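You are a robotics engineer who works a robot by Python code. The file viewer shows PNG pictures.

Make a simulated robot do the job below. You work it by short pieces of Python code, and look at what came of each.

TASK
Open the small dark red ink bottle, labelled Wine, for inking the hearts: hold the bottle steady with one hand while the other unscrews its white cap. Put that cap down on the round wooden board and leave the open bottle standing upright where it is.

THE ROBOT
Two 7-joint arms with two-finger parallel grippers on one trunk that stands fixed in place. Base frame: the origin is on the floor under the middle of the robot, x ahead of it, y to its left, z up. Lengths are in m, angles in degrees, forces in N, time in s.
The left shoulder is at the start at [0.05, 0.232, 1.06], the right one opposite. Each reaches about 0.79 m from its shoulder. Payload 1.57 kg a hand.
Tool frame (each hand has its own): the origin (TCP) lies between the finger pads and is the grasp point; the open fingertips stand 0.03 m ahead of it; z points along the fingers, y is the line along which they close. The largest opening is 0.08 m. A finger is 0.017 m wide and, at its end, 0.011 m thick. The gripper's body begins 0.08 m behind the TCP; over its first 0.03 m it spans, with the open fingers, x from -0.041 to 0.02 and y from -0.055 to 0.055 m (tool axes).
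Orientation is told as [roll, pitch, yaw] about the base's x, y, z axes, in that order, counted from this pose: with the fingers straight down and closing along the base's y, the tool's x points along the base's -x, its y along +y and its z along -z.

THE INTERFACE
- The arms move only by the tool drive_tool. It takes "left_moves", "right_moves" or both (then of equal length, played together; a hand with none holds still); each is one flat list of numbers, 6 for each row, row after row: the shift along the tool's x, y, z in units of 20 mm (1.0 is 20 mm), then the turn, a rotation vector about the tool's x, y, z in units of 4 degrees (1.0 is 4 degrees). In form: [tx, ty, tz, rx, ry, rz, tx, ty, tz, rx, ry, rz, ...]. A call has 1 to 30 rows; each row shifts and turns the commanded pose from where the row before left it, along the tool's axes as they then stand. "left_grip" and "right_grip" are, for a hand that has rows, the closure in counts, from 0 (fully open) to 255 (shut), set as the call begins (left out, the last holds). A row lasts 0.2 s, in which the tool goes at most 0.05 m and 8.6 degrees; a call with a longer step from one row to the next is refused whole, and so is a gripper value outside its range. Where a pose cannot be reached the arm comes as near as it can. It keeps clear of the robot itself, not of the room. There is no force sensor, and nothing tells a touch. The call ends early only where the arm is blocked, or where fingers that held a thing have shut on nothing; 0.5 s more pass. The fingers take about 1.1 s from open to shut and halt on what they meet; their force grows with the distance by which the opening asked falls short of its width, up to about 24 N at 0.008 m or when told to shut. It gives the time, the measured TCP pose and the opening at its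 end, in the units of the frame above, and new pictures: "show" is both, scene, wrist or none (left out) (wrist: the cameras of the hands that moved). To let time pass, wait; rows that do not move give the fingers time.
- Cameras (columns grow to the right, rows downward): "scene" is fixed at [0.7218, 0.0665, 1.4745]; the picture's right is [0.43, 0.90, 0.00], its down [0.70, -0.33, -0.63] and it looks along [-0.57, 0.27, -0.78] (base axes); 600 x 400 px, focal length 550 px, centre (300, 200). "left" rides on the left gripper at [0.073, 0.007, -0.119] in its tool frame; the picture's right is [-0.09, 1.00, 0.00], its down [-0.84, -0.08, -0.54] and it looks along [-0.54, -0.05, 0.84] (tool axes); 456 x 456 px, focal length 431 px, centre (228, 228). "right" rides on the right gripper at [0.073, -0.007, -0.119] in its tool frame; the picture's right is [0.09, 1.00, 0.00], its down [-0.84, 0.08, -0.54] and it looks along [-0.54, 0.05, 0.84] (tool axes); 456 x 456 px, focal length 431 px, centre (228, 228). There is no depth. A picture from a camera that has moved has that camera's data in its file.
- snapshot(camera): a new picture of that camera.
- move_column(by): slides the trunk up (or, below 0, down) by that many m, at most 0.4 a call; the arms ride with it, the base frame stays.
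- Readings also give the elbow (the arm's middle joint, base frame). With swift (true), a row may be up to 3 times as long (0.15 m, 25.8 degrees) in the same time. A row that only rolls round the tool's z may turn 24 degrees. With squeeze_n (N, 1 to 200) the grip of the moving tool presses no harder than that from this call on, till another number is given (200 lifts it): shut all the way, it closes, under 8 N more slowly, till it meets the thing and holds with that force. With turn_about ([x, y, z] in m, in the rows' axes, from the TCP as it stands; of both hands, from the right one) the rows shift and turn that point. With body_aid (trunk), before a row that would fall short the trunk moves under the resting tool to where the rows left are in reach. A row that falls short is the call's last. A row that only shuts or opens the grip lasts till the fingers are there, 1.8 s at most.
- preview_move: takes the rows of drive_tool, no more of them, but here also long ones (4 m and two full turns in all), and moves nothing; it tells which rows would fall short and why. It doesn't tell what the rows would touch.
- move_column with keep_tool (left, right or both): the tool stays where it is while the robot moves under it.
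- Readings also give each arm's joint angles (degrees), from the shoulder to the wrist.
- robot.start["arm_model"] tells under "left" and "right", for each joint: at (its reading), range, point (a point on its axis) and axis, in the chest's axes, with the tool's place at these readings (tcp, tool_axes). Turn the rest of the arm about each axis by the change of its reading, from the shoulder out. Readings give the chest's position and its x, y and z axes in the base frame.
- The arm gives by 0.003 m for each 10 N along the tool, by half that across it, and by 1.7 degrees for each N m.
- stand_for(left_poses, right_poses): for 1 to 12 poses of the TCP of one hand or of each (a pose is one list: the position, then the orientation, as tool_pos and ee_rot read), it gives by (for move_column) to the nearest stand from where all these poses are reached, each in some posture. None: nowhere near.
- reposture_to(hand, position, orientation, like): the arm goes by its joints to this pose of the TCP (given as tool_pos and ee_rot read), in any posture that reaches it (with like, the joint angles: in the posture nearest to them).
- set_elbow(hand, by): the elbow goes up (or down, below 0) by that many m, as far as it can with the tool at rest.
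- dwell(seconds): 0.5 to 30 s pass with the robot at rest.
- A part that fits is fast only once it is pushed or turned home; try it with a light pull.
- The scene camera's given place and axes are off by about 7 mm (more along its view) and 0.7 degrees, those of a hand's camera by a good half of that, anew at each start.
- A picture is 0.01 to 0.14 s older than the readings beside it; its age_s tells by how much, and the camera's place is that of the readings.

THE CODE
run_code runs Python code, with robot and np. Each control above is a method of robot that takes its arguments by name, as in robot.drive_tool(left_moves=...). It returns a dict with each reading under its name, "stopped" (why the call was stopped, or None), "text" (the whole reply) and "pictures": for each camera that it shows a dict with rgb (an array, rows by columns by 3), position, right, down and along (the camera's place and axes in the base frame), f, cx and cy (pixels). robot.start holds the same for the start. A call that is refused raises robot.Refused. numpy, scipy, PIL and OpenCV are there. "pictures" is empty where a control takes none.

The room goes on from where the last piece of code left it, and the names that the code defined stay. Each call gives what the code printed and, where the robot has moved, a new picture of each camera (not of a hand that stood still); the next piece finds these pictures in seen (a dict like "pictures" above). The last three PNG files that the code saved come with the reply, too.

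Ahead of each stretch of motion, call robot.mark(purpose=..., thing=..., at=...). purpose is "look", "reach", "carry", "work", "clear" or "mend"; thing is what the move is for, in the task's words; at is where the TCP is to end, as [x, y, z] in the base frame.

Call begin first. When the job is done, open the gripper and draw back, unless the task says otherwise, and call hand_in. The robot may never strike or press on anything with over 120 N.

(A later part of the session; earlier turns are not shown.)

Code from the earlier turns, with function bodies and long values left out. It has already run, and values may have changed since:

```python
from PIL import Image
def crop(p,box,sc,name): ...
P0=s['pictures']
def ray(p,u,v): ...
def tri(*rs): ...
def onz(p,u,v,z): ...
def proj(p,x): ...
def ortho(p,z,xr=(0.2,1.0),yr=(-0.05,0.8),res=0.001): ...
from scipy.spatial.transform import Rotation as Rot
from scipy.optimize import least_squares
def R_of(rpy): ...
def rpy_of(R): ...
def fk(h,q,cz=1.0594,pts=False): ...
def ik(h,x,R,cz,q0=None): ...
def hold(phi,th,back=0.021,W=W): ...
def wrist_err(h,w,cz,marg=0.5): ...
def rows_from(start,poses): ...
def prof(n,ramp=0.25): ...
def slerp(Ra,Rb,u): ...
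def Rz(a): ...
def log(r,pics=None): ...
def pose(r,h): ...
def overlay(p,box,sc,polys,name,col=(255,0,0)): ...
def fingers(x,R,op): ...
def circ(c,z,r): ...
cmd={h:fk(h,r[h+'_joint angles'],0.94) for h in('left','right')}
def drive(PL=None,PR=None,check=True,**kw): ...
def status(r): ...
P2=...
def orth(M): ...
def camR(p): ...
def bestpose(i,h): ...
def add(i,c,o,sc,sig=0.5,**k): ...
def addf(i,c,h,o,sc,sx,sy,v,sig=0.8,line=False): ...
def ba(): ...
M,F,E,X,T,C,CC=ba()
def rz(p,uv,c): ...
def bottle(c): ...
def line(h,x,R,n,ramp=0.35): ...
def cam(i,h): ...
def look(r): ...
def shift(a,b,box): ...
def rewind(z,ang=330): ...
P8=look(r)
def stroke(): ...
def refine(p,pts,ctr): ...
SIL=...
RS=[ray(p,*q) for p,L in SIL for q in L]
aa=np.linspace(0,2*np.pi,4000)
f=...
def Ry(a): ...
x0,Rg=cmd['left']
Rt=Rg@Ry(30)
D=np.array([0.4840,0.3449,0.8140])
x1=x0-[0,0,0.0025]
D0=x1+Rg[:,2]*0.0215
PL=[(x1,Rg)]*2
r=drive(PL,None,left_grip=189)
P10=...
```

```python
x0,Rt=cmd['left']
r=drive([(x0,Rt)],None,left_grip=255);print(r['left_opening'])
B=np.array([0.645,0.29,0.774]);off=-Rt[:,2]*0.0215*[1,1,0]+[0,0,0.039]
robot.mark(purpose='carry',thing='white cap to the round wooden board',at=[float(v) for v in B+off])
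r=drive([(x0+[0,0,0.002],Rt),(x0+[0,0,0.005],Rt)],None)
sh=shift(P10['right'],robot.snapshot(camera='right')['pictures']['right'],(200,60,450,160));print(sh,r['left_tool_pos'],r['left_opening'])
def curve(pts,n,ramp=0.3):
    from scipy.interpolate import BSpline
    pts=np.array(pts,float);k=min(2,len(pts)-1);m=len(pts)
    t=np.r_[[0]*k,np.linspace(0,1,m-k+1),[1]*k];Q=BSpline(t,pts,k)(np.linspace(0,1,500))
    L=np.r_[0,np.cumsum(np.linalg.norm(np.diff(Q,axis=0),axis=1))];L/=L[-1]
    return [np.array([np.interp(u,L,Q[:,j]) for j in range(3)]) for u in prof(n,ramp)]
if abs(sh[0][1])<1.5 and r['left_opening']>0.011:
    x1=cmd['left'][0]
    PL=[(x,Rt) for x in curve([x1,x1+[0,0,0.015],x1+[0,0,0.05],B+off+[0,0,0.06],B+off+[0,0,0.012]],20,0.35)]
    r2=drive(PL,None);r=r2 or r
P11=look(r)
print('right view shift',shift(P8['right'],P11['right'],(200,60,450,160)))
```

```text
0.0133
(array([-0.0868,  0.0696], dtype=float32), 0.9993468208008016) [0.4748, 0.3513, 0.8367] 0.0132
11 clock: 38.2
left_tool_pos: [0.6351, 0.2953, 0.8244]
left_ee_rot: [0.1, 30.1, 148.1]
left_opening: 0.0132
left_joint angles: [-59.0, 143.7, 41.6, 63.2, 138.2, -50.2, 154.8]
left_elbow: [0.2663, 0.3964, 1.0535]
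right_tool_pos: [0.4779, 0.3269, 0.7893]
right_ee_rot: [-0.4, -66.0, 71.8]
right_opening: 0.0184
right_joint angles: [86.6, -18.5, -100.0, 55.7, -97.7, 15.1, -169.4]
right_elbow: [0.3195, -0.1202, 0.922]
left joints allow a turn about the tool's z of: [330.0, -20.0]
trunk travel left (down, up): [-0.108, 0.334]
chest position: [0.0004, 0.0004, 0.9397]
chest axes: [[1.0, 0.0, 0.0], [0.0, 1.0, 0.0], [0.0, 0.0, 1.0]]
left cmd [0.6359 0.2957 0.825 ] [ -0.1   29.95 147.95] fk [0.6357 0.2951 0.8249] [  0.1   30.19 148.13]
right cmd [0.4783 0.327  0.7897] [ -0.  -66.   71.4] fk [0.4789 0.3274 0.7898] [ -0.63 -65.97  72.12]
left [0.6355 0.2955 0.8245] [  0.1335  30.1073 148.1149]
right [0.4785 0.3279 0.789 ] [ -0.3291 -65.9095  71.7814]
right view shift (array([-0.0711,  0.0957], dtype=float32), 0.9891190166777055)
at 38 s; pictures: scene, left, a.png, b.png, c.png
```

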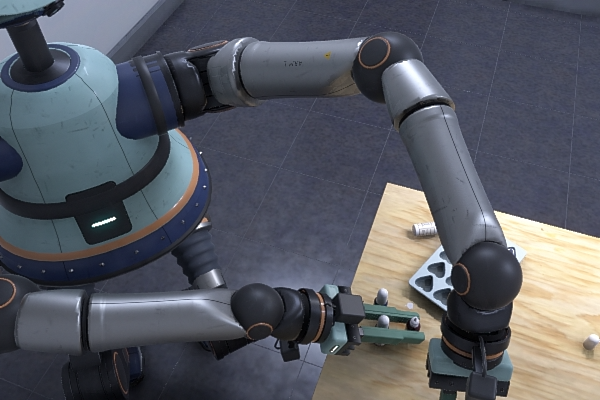

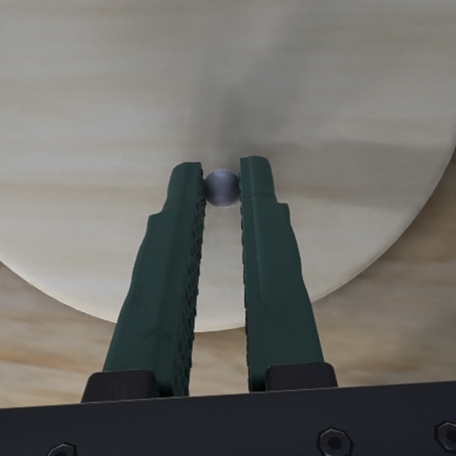

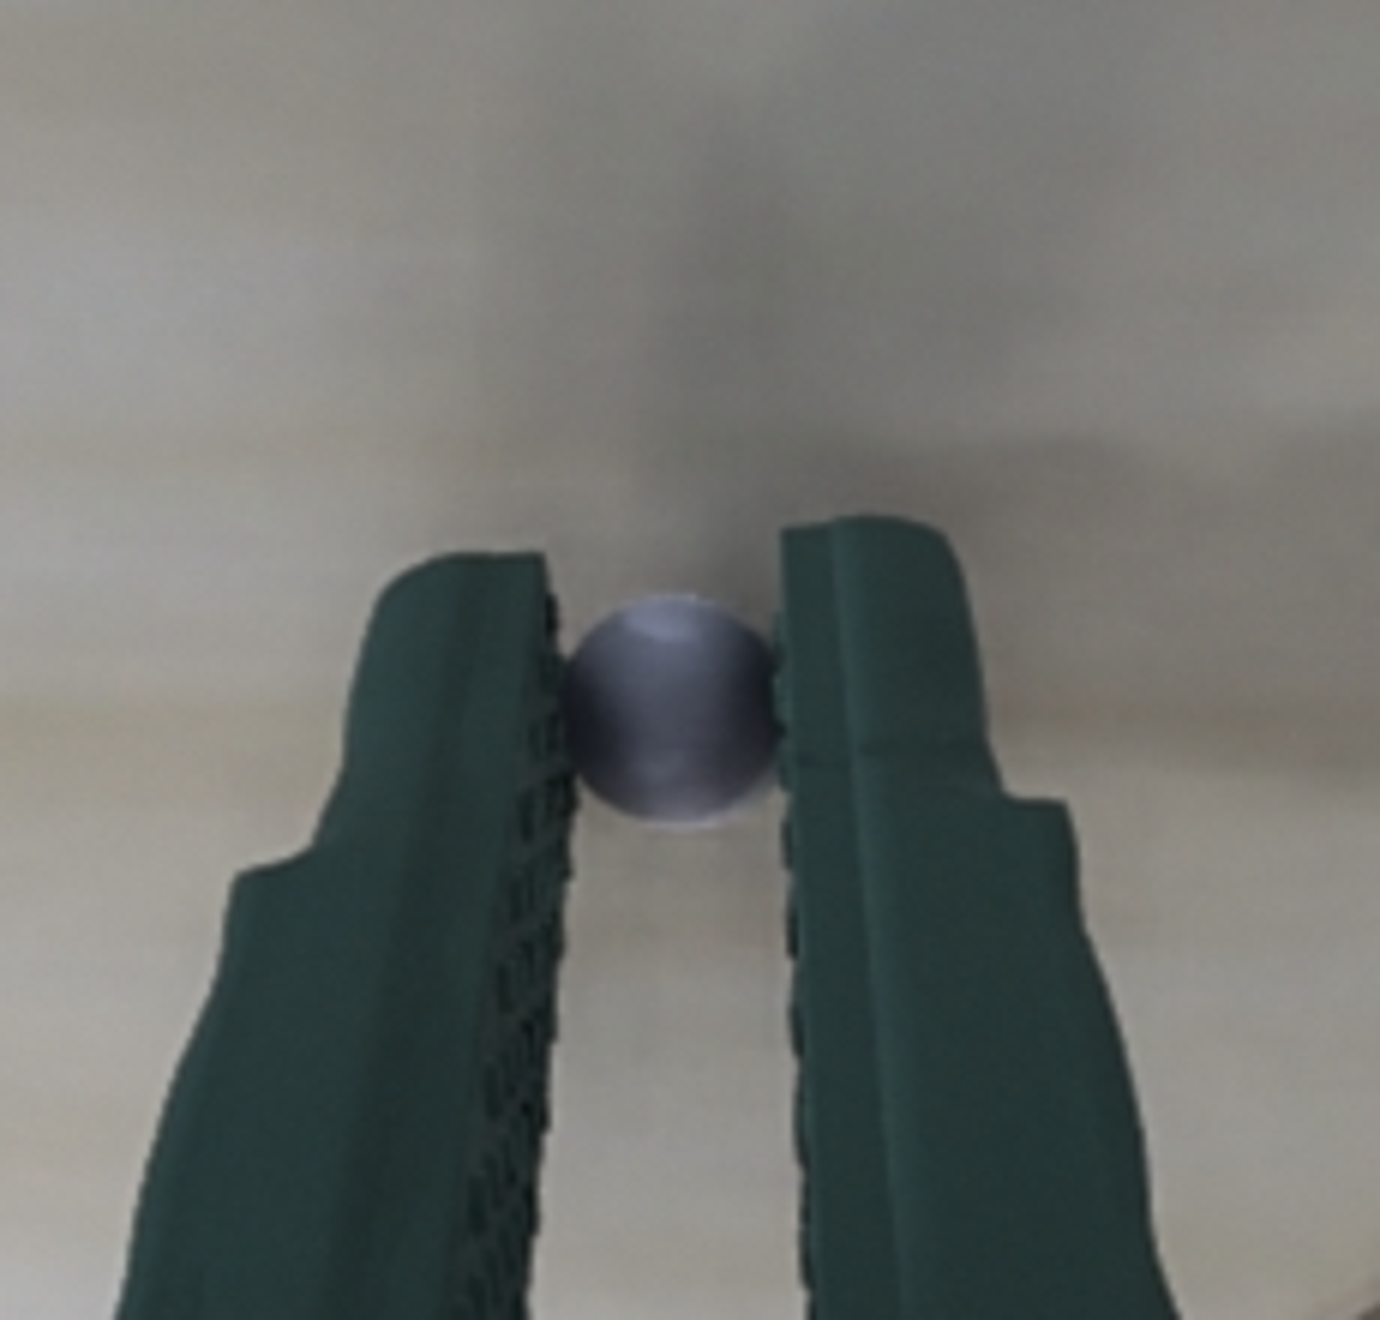

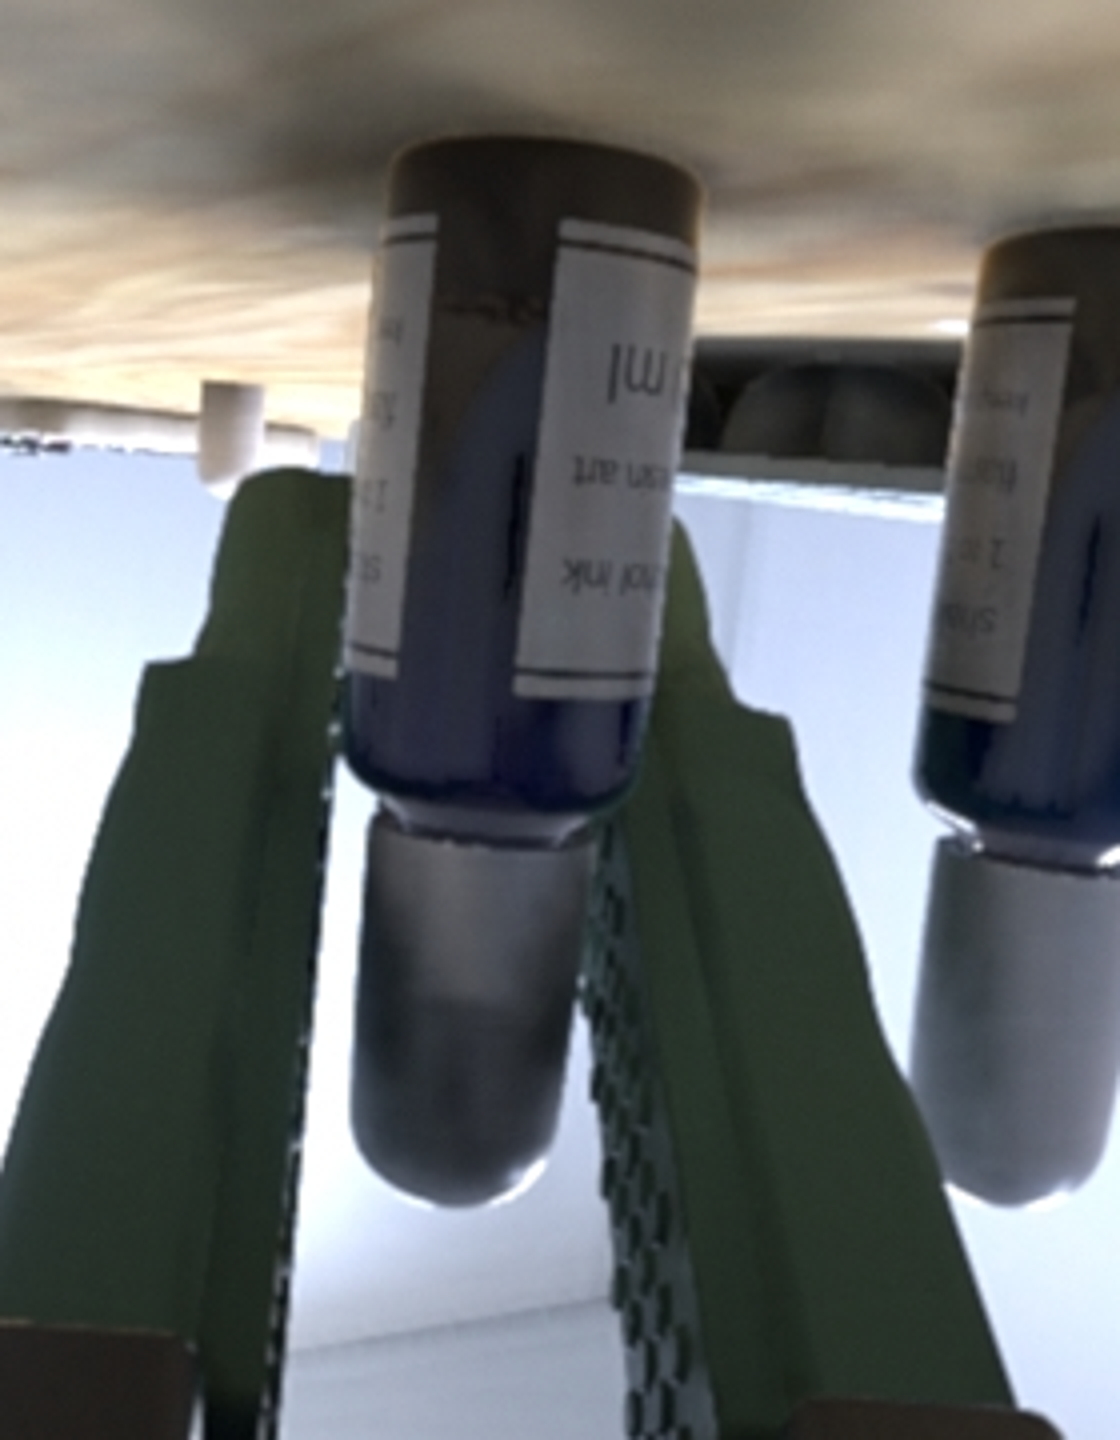

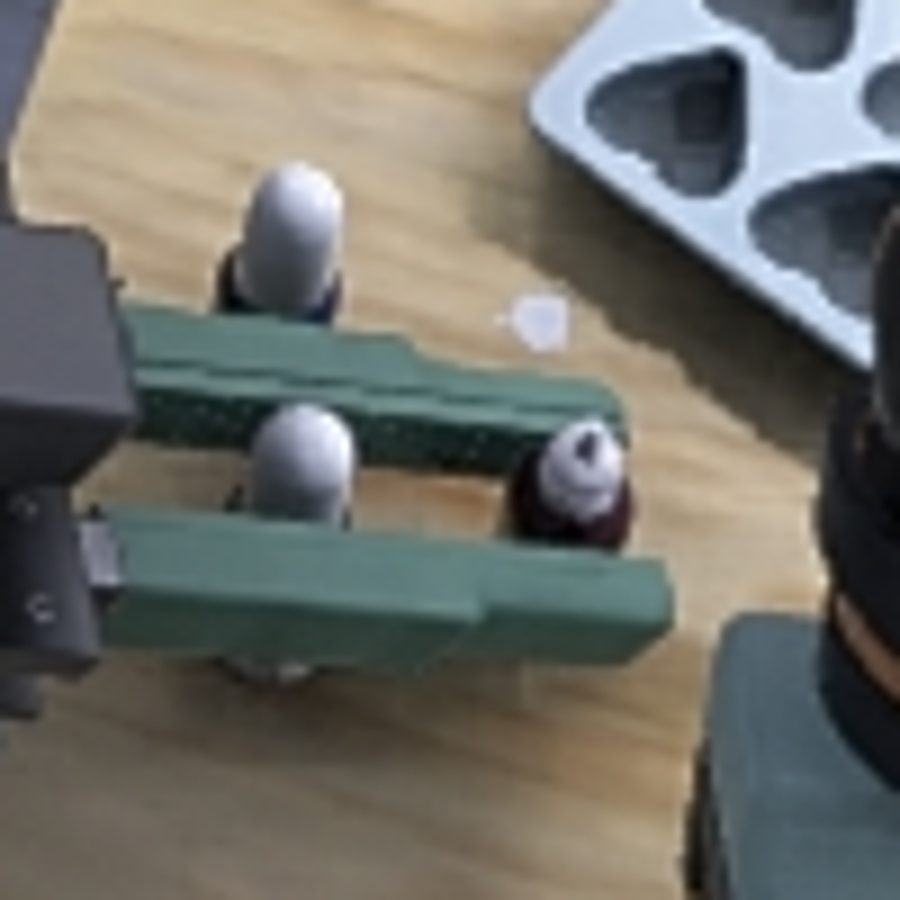

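```python
SIL2=SIL+[(cam(11,'left'),refine(P11['left'],np.array([(10,270),(50,296),(100,318),(210,331),(235,329),(330,292),(380,256),(420,212),(448,166)]),np.array([200,50])))]
print(np.array(SIL2[-1][1]))
RS=[ray(p,*q) for p,L in SIL2 for q in L]
for rho in(0.003,0.006,0.009):
    so=least_squares(f,[0.71,0.27,0.13,0.77],x_scale=0.001,loss='soft_l1');print(rho,so.x,np.round(so.fun,1))
    if rho==0.006: bx=so.x
pl=[circ(bx,bx[3],bx[2]-0.006),circ(bx,0.749,bx[2])]
overlay(cam(1,'left'),(40,300,290,420),6,pl,'a.png')
overlay(cam(0,'right'),(230,250,430,430),7,pl,'b.png')
overlay(cam(0,'left'),(70,250,280,410),7,pl,'c.png')
```

```text
[[ 10.4905 269.2454]
 [ 49.9529 296.0882]
 [ 99.9359 318.2931]
 [209.9838 331.1993]
 [234.7527 328.2392]
 [330.4946 292.9825]
 [380.2657 256.299 ]
 [419.7606 211.8192]
 [447.3166 165.584 ]]
0.003 [0.7107 0.2683 0.1308 0.7726] [-2.1 -2.5 -1.5 -1.5 -1.1  3.  -1.1 -1.3  0.7  1.5  0.4  1.3  1.9  1.8
  1.4  1.3  0.2 -0.   3.2 -1.8 -1.5 -1.1 -0.4 -0.2  0.2  0.4  0.5  0.4]
0.006 [0.7106 0.2683 0.1311 0.7741] [-2.  -2.4 -1.6 -1.7 -1.3  3.  -1.  -1.1  0.6  1.6  0.5  1.2  1.7  1.5
  1.2  1.   0.2 -0.   2.3 -1.6 -1.4 -1.  -0.4 -0.2  0.2  0.5  0.5  0.5]
0.009 [0.7106 0.2683 0.1314 0.7756] [-2.  -2.4 -1.7 -1.9 -1.4  2.9 -0.9 -1.   0.5  1.6  0.6  1.2  1.5  1.3
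  1.   0.8  0.2 -0.   1.7 -1.5 -1.3 -0.9 -0.4 -0.2  0.2  0.4  0.5  0.5]
at 38 s; pictures: a.png, b.png, c.png
```

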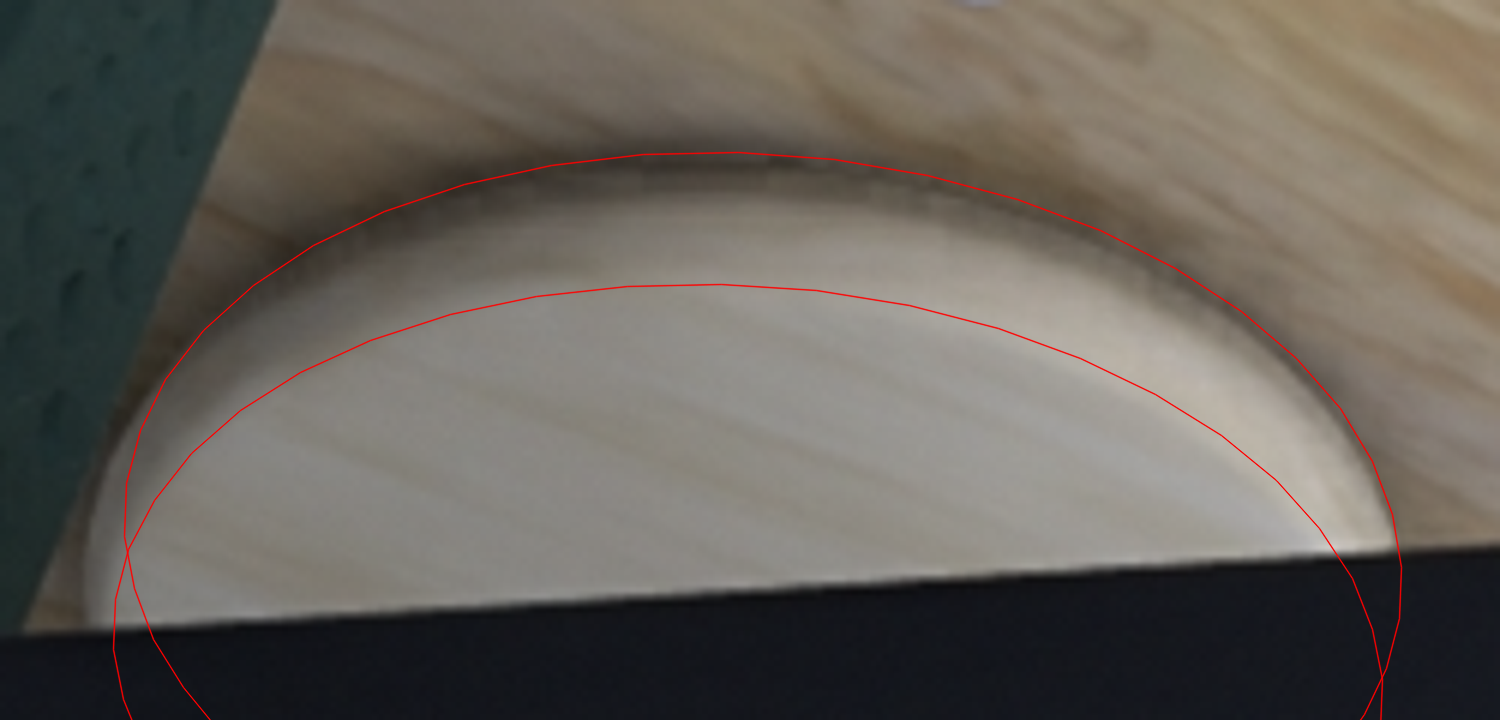

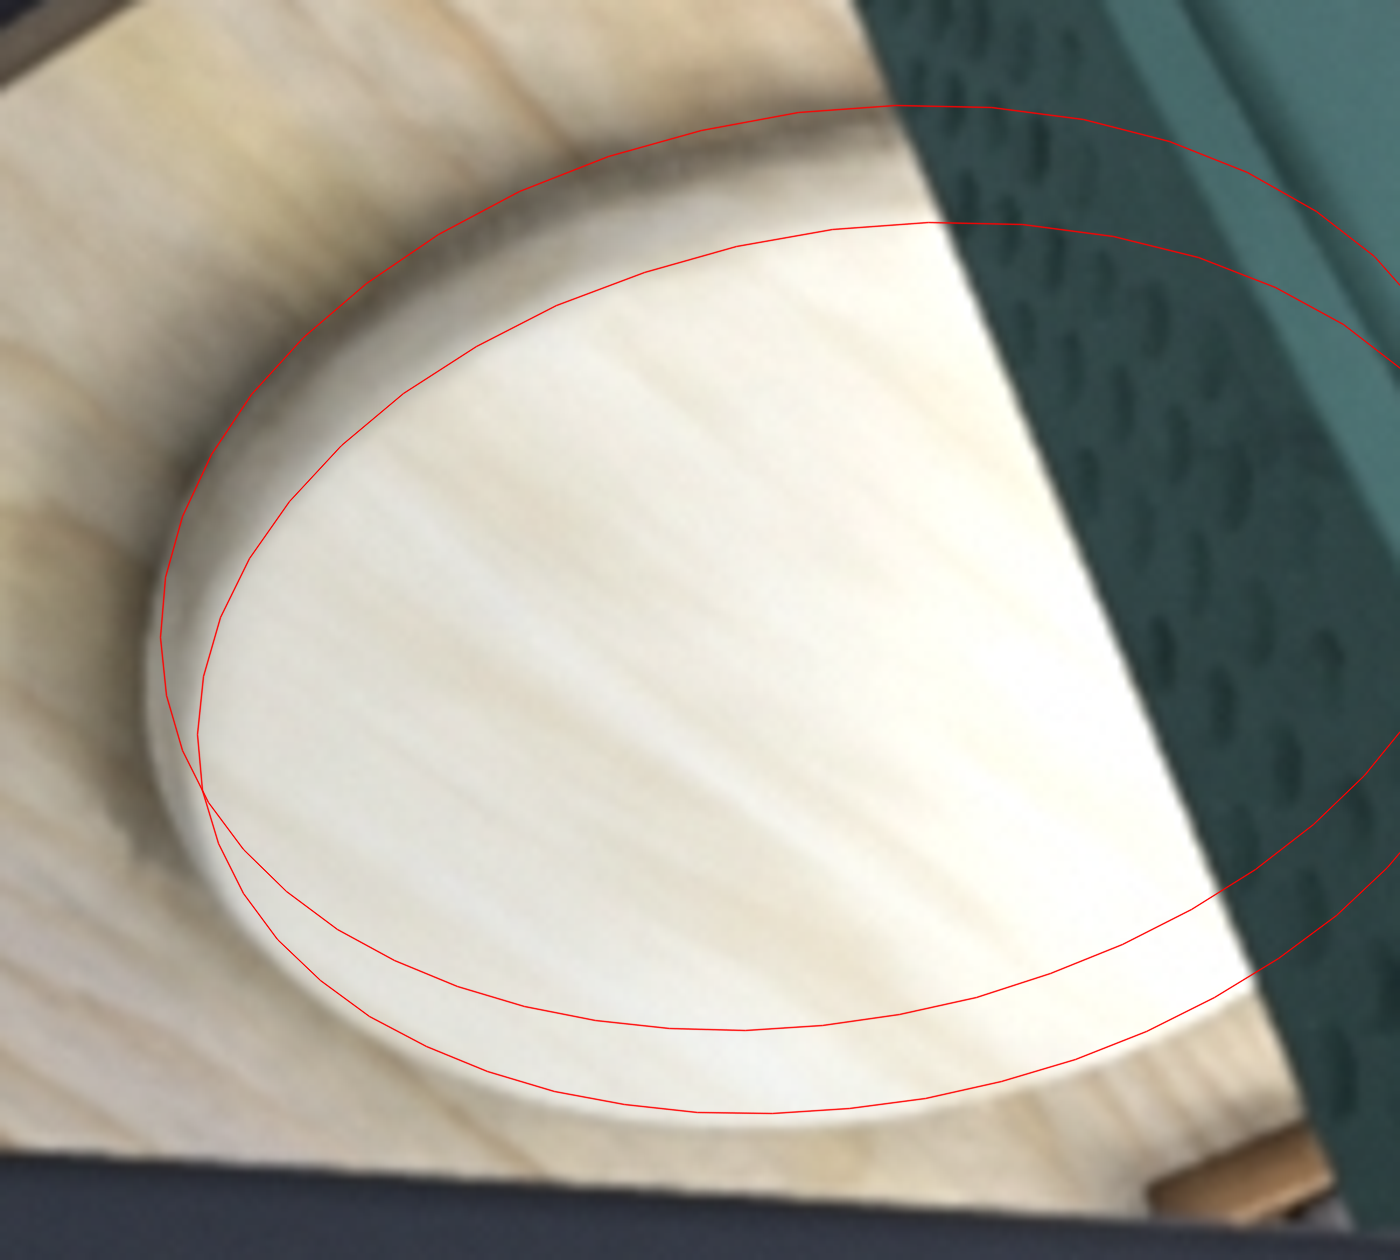

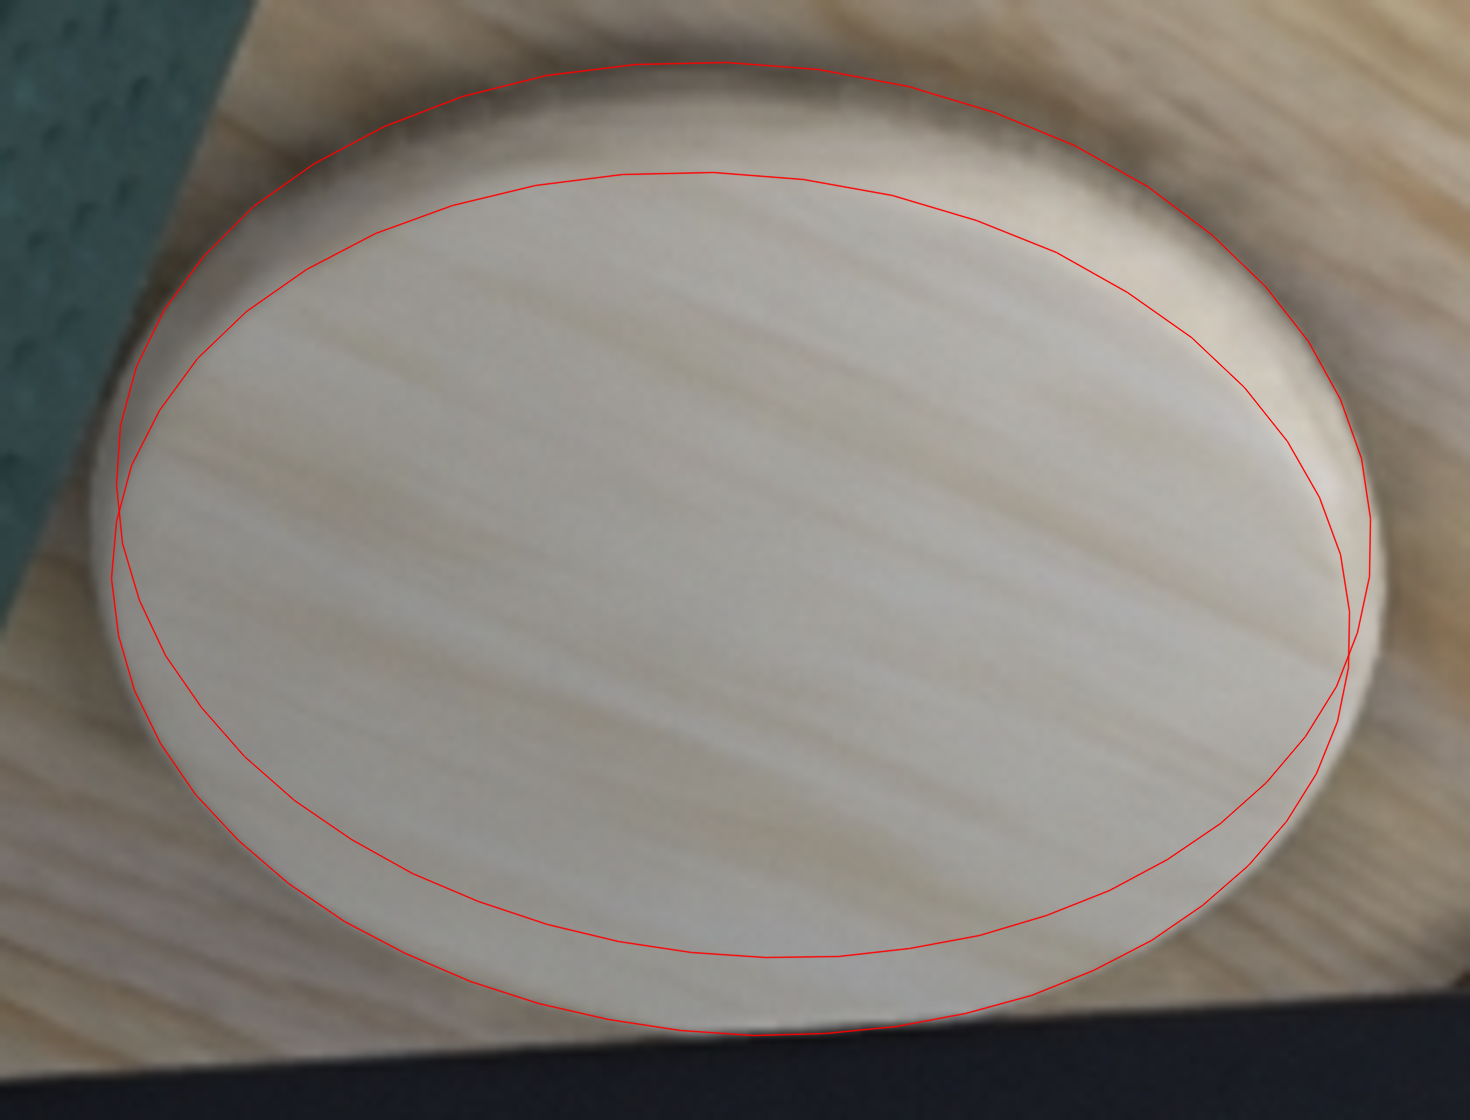

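```python
x1=B+off-[0,0,0.001]
robot.mark(purpose='carry',thing='white cap to the round wooden board',at=[float(v) for v in x1])
r=drive(line('left',x1,Rt,5),None)
if r:
    P12=log(r);status(r);x,R=bestpose(12,'left');print(x,rpy_of(R))
    crop(P12['left'],(110,70,340,290),6,'a.png')
```

```text
12 clock: 39.3
left_tool_pos: [0.6356, 0.2949, 0.8154]
left_ee_rot: [0.0, 30.3, 148.1]
left_opening: 0.0132
left_joint angles: [-59.9, 143.5, 41.5, 63.7, 138.0, -48.8, 154.7]
left_elbow: [0.2705, 0.3974, 1.0501]
right_tool_pos: [0.4776, 0.3267, 0.7897]
right_ee_rot: [-0.6, -65.9, 72.0]
right_opening: 0.0184
right_joint angles: [86.6, -18.5, -100.0, 55.7, -97.7, 15.1, -169.4]
right_elbow: [0.3195, -0.1202, 0.922]
left joints allow a turn about the tool's z of: [330.0, -20.0]
trunk travel left (down, up): [-0.108, 0.334]
chest position: [-0.0001, 0.0002, 0.9398]
chest axes: [[1.0, 0.0, 0.0007], [0.0, 1.0, 0.0003], [-0.0007, -0.0003, 1.0]]
left cmd [0.6359 0.2957 0.812 ] [ -0.1   29.95 147.95] fk [0.6362 0.2948 0.8155] [  0.06  30.35 148.09]
right cmd [0.4783 0.327  0.7897] [ -0.  -66.   71.4] fk [0.4789 0.3274 0.7899] [ -0.63 -65.97  72.12]
[0.6356 0.2951 0.8158] [ -0.008   30.2767 148.0806]
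at 39 s; pictures: scene, left, a.png
```

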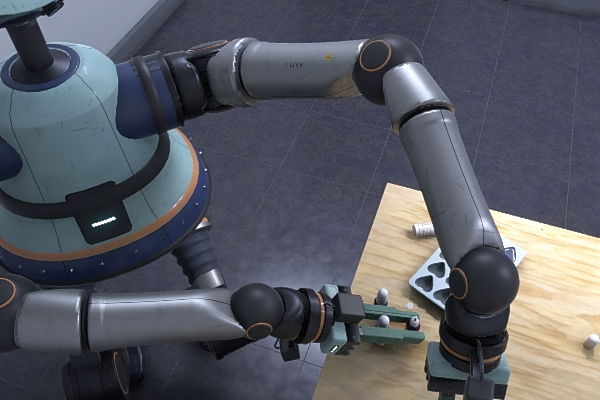

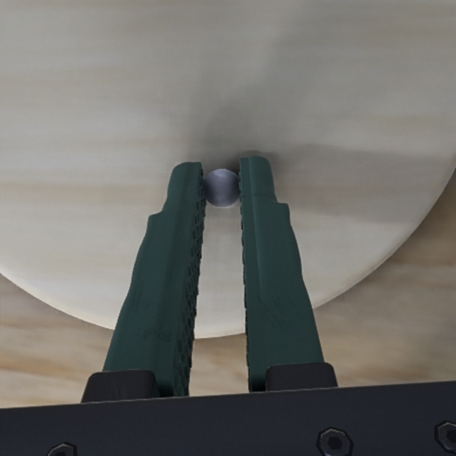

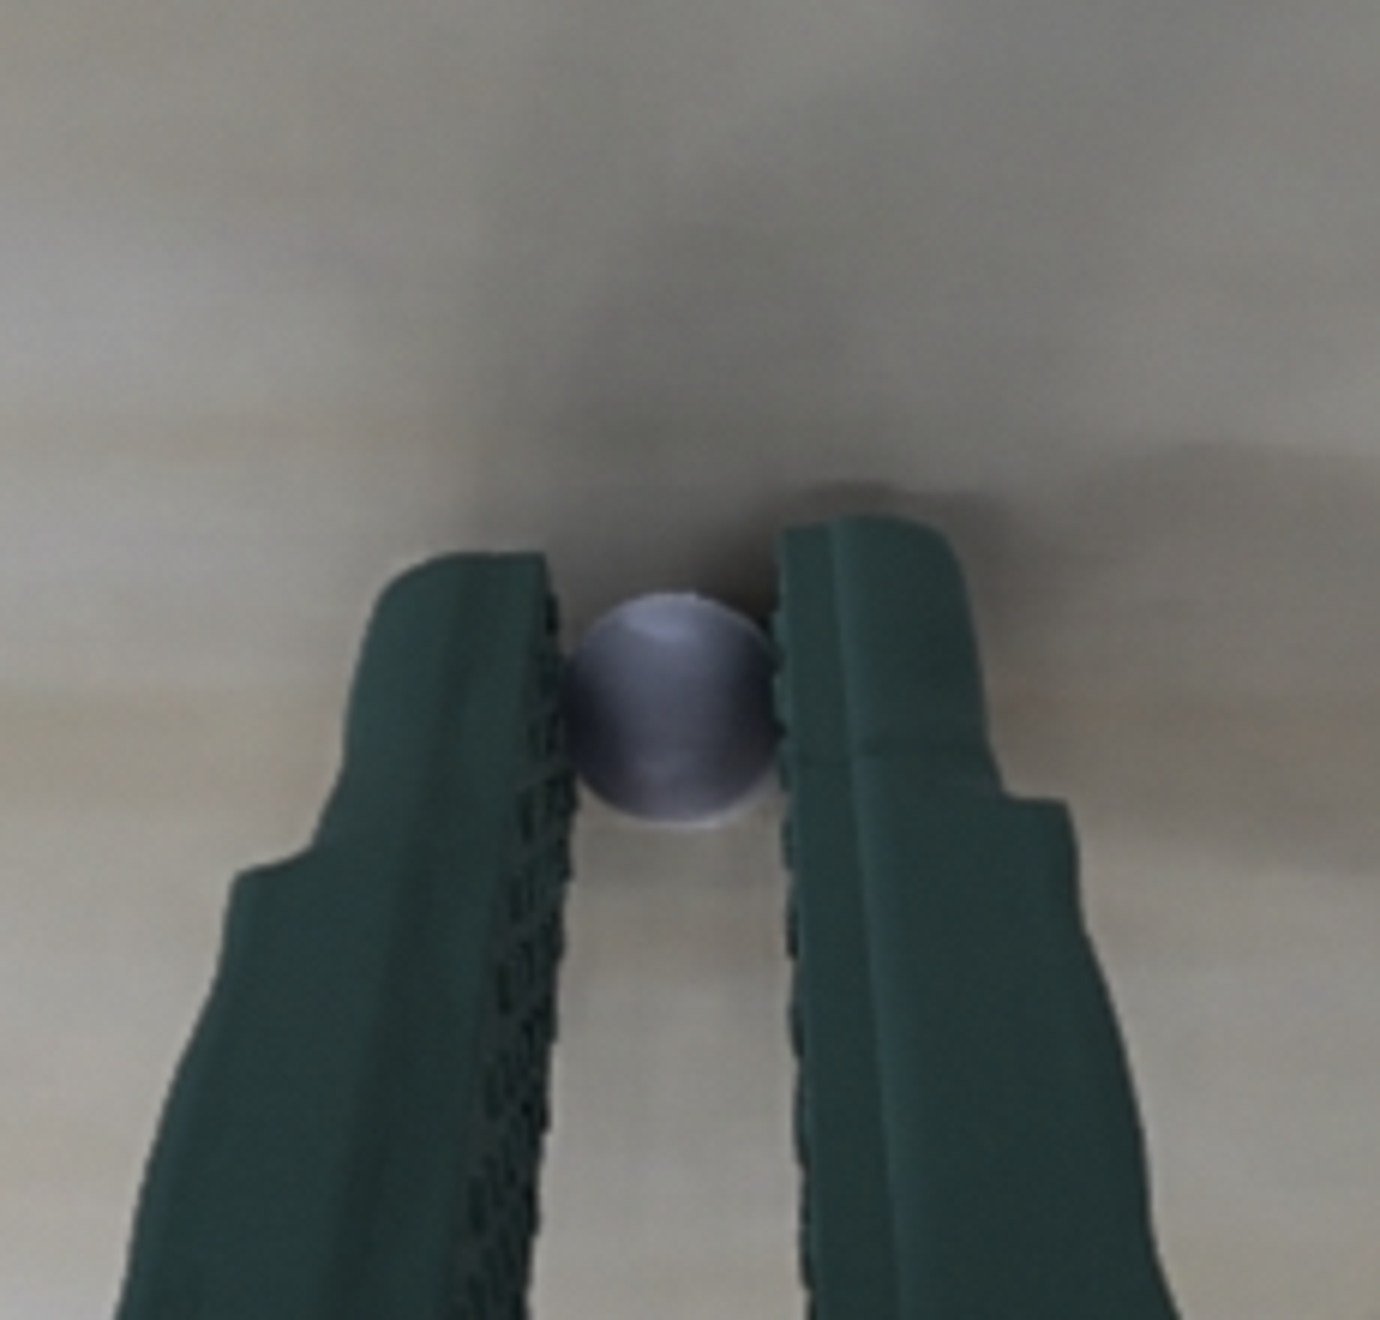

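```python
xl,Rt=cmd['left'];xr,Rr=cmd['right']
xl=xl+[0,0,0.003]
el=xl-Rt[:,2]*0.10+[-0.01,0.006,0];er=xr+np.array([-0.022,-0.066,0.095])
robot.mark(purpose='clear',thing='white cap and open Wine bottle',at=[float(v) for v in el])
r=drive([(xl,Rt)],None);print(r['left_tool_pos'])
if r['left_tool_pos'][2]<0.817:
    us=[0,0,0]+list(prof(13,0.35))
    r=drive([(xl+(el-xl)*u,Rt) for u in us],[(xr+(er-xr)*u,Rr) for u in us],left_grip=0,right_grip=172)
if r: P13=look(r)
```

```text
[0.6357, 0.2949, 0.8155]
13 clock: 44.0
left_tool_pos: [0.5836, 0.3279, 0.9006]
left_ee_rot: [0.1, 29.7, 148.0]
left_opening: 0.0799
left_joint angles: [-43.6, 135.8, 38.6, 72.2, 135.7, -58.9, 156.9]
left_elbow: [0.212, 0.4257, 1.0871]
right_tool_pos: [0.456, 0.2613, 0.8849]
right_ee_rot: [-0.5, -66.0, 71.8]
right_opening: 0.0263
right_joint angles: [98.8, -2.3, -94.3, 81.1, -107.3, 23.5, -150.7]
right_elbow: [0.338, -0.1981, 0.9824]
left joints allow a turn about the tool's z of: [340.0, -20.0]
right joints allow a turn about the tool's z of: [250.0, -100.0]
trunk travel left (down, up): [-0.108, 0.334]
chest position: [0.0003, 0.0003, 0.9397]
chest axes: [[1.0, 0.0, 0.0001], [0.0, 1.0, 0.0001], [-0.0001, -0.0001, 1.0]]
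left cmd [0.5835 0.328  0.9016] [ -0.1   29.95 147.95] fk [0.584  0.3282 0.902 ] [  0.09  29.97 148.09]
right cmd [0.4563 0.261  0.8847] [ -0.  -66.   71.4] fk [0.4564 0.2616 0.8851] [ -0.28 -66.01  71.79]
left [0.5837 0.3281 0.9009] [  0.1188  29.8046 148.0652]
right [0.4559 0.2624 0.8841] [ -0.3111 -65.9364  71.7075]
at 44 s; pictures: scene, right, left, a.png, b.png, c.png
```

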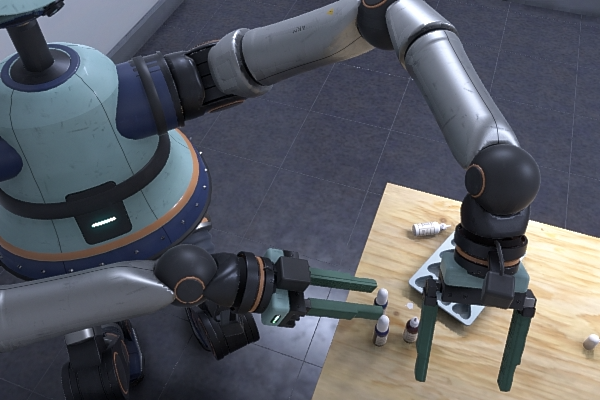

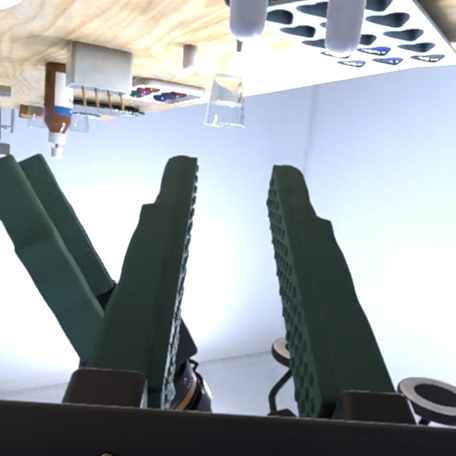

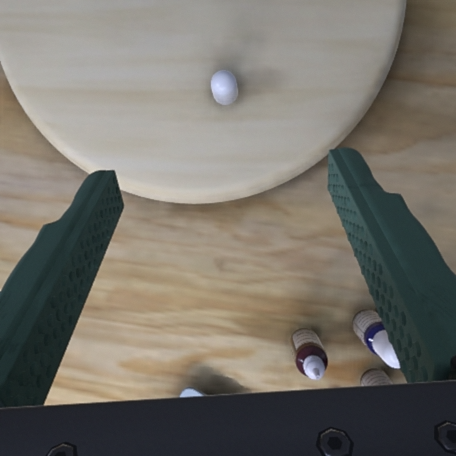

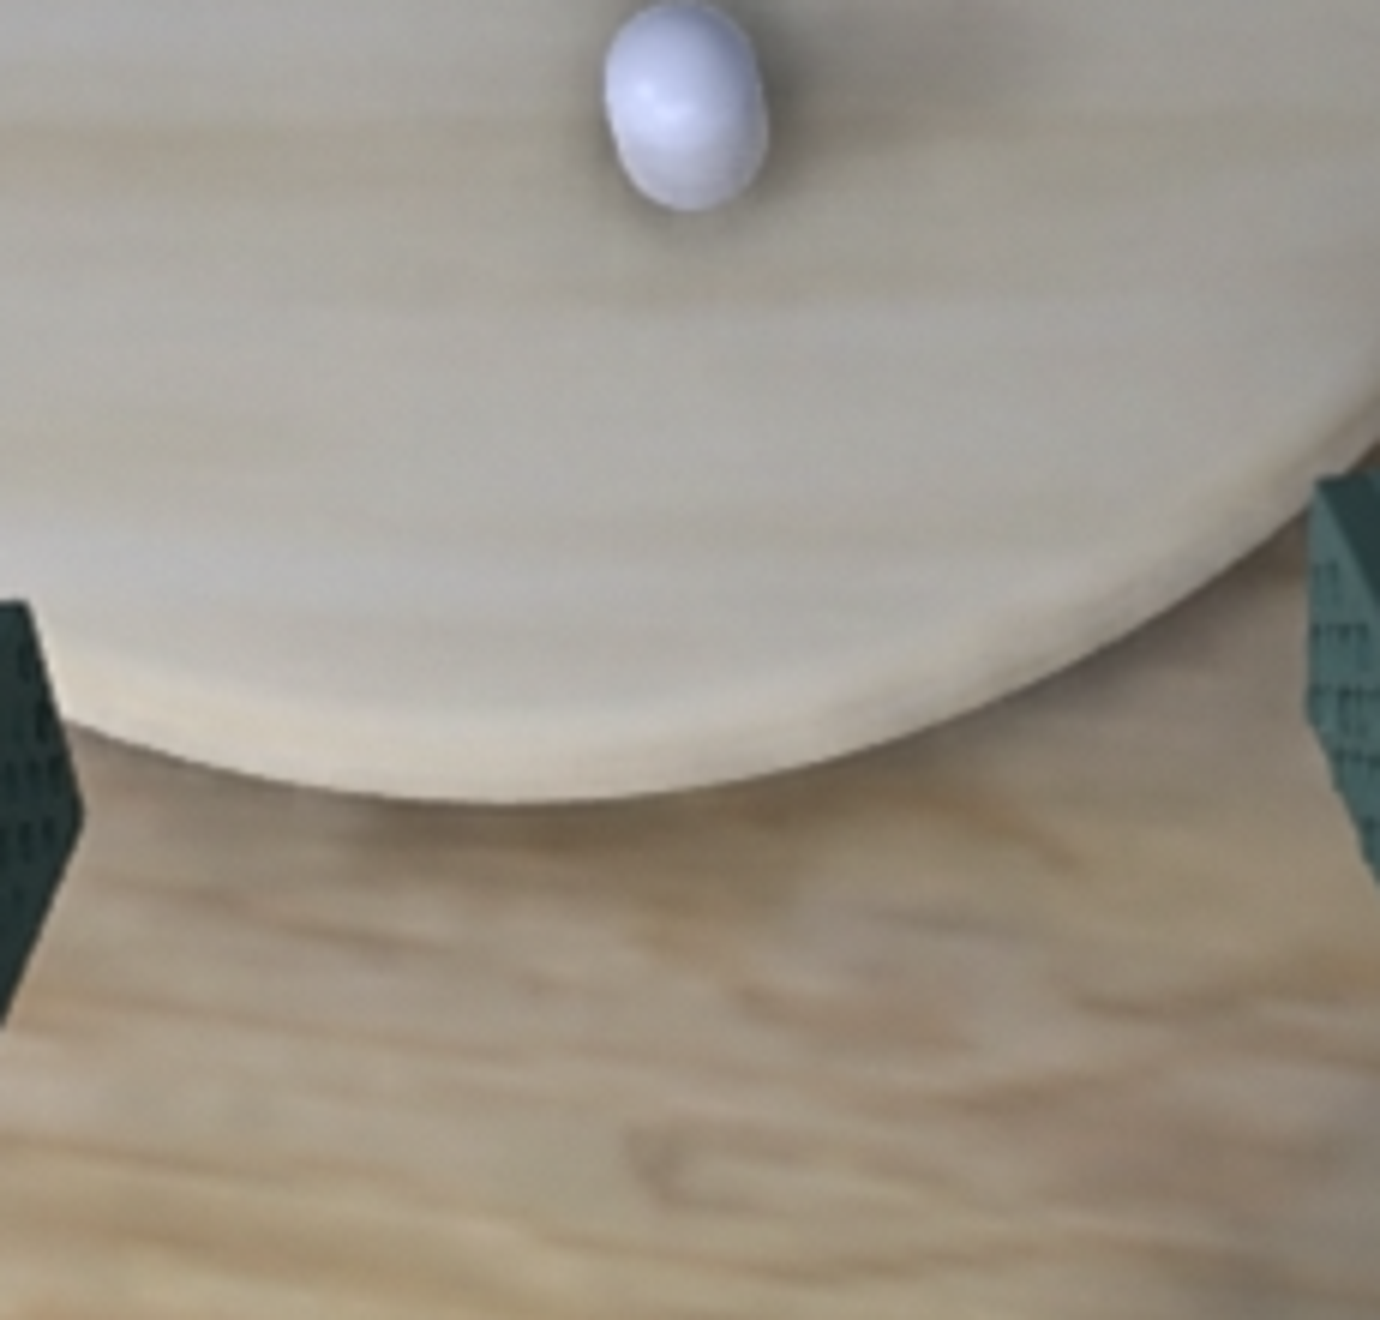

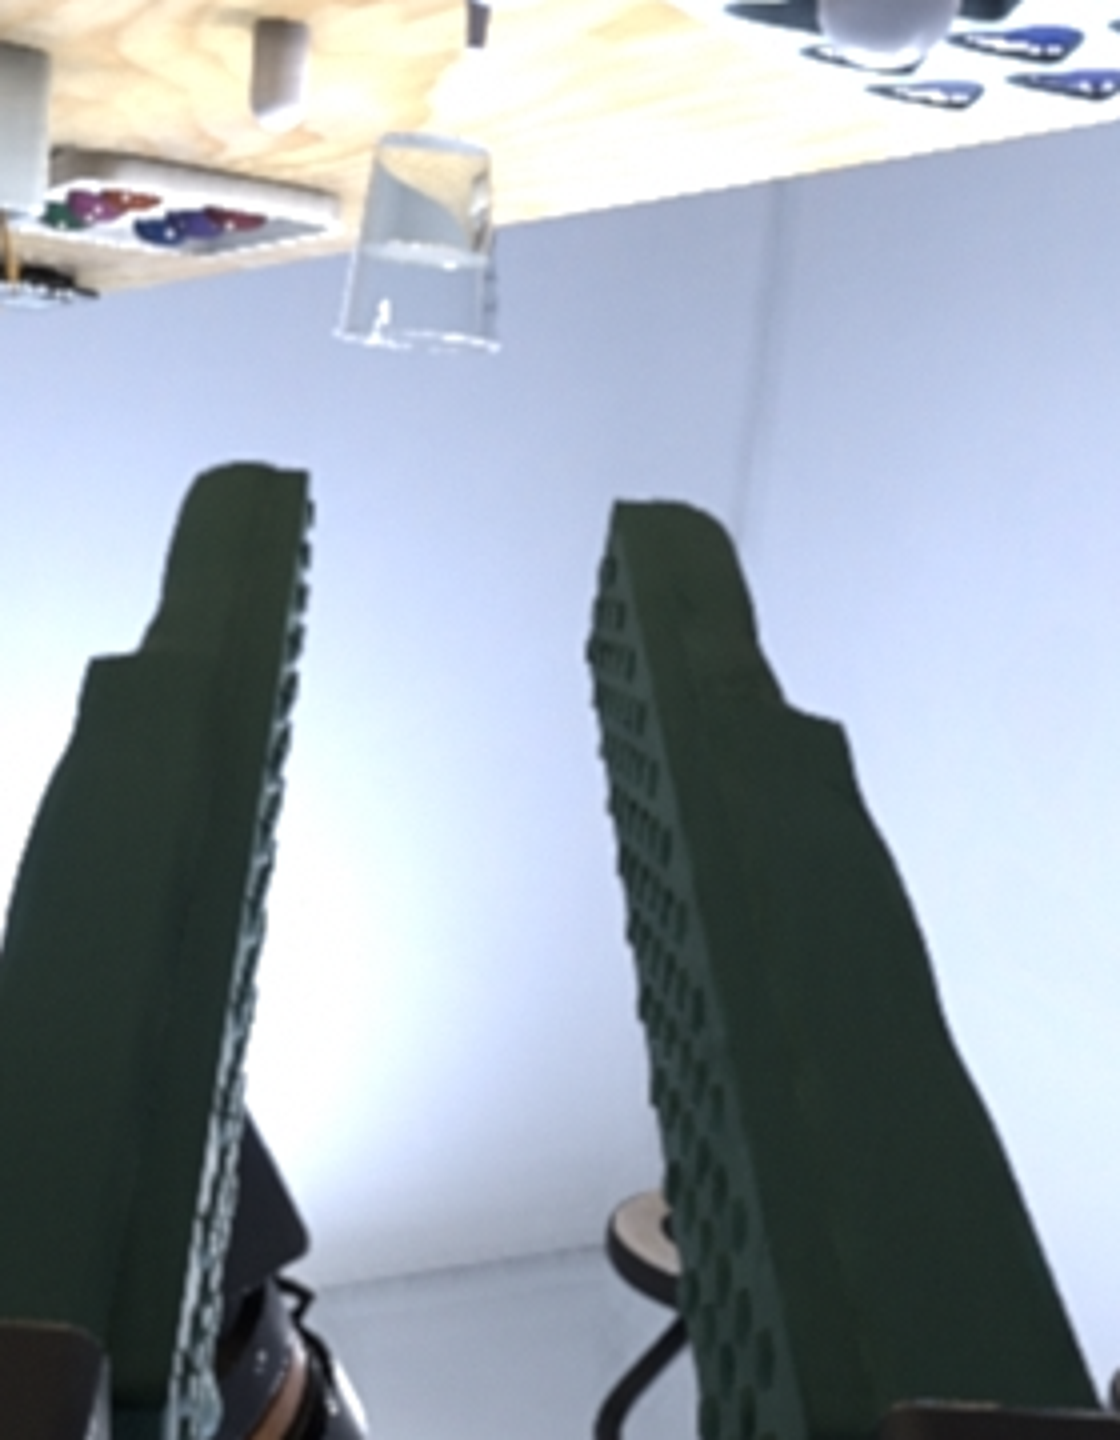

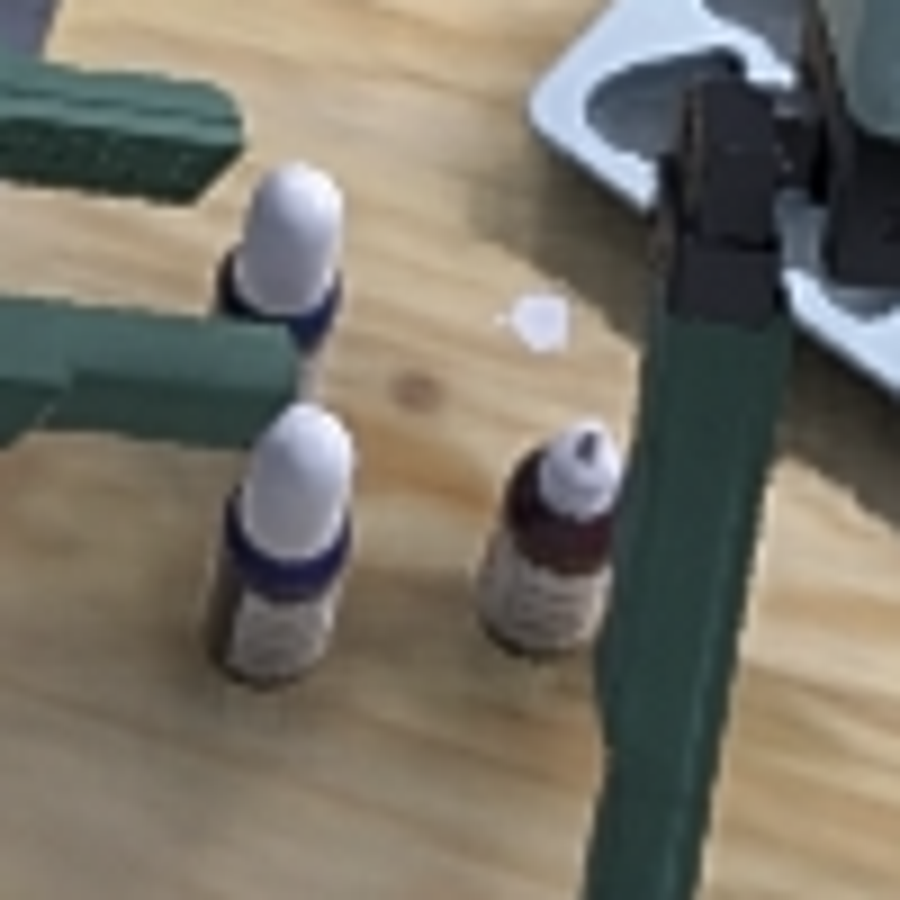

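```python
er2=er+np.array([-0.015,-0.045,0.02])
robot.mark(purpose='clear',thing='open Wine bottle',at=[float(v) for v in er2])
r=drive(None,line('right',er2,Rr,5),right_grip=0)
P14=log(r)
a=np.hstack([overlay(p['scene'],(355,205,535,360),5,[],None) for p in(P0,P14)]);Image.fromarray(a).save('a.png')
overlay(cam(14,'left'),(180,40,420,400),4,bottle(X['wine'])[:2]+bottle(X['purple'])[:2]+[circ(B,0.776,0.0076),circ(B,0.7955,0.007)],'b.png');
```

```text
14 clock: 45.4
left_tool_pos: [0.5838, 0.3276, 0.9007]
left_ee_rot: [0.1, 29.8, 148.0]
left_opening: 0.0799
left_joint angles: [-43.7, 135.9, 38.6, 72.2, 135.7, -59.0, 156.9]
left_elbow: [0.212, 0.4257, 1.0871]
right_tool_pos: [0.441, 0.2165, 0.9045]
right_ee_rot: [0.2, -66.1, 71.3]
right_opening: 0.0792
right_joint angles: [101.0, 7.1, -92.5, 93.3, -110.0, 26.2, -145.8]
right_elbow: [0.3387, -0.249, 0.9941]
right joints allow a turn about the tool's z of: [290.0, -100.0]
trunk travel left (down, up): [-0.108, 0.334]
chest position: [0.0004, 0.0004, 0.9397]
chest axes: [[1.0, 0.0, 0.0], [0.0, 1.0, 0.0], [0.0, 0.0, 1.0]]
at 45 s; pictures: scene, right, a.png, b.png
```

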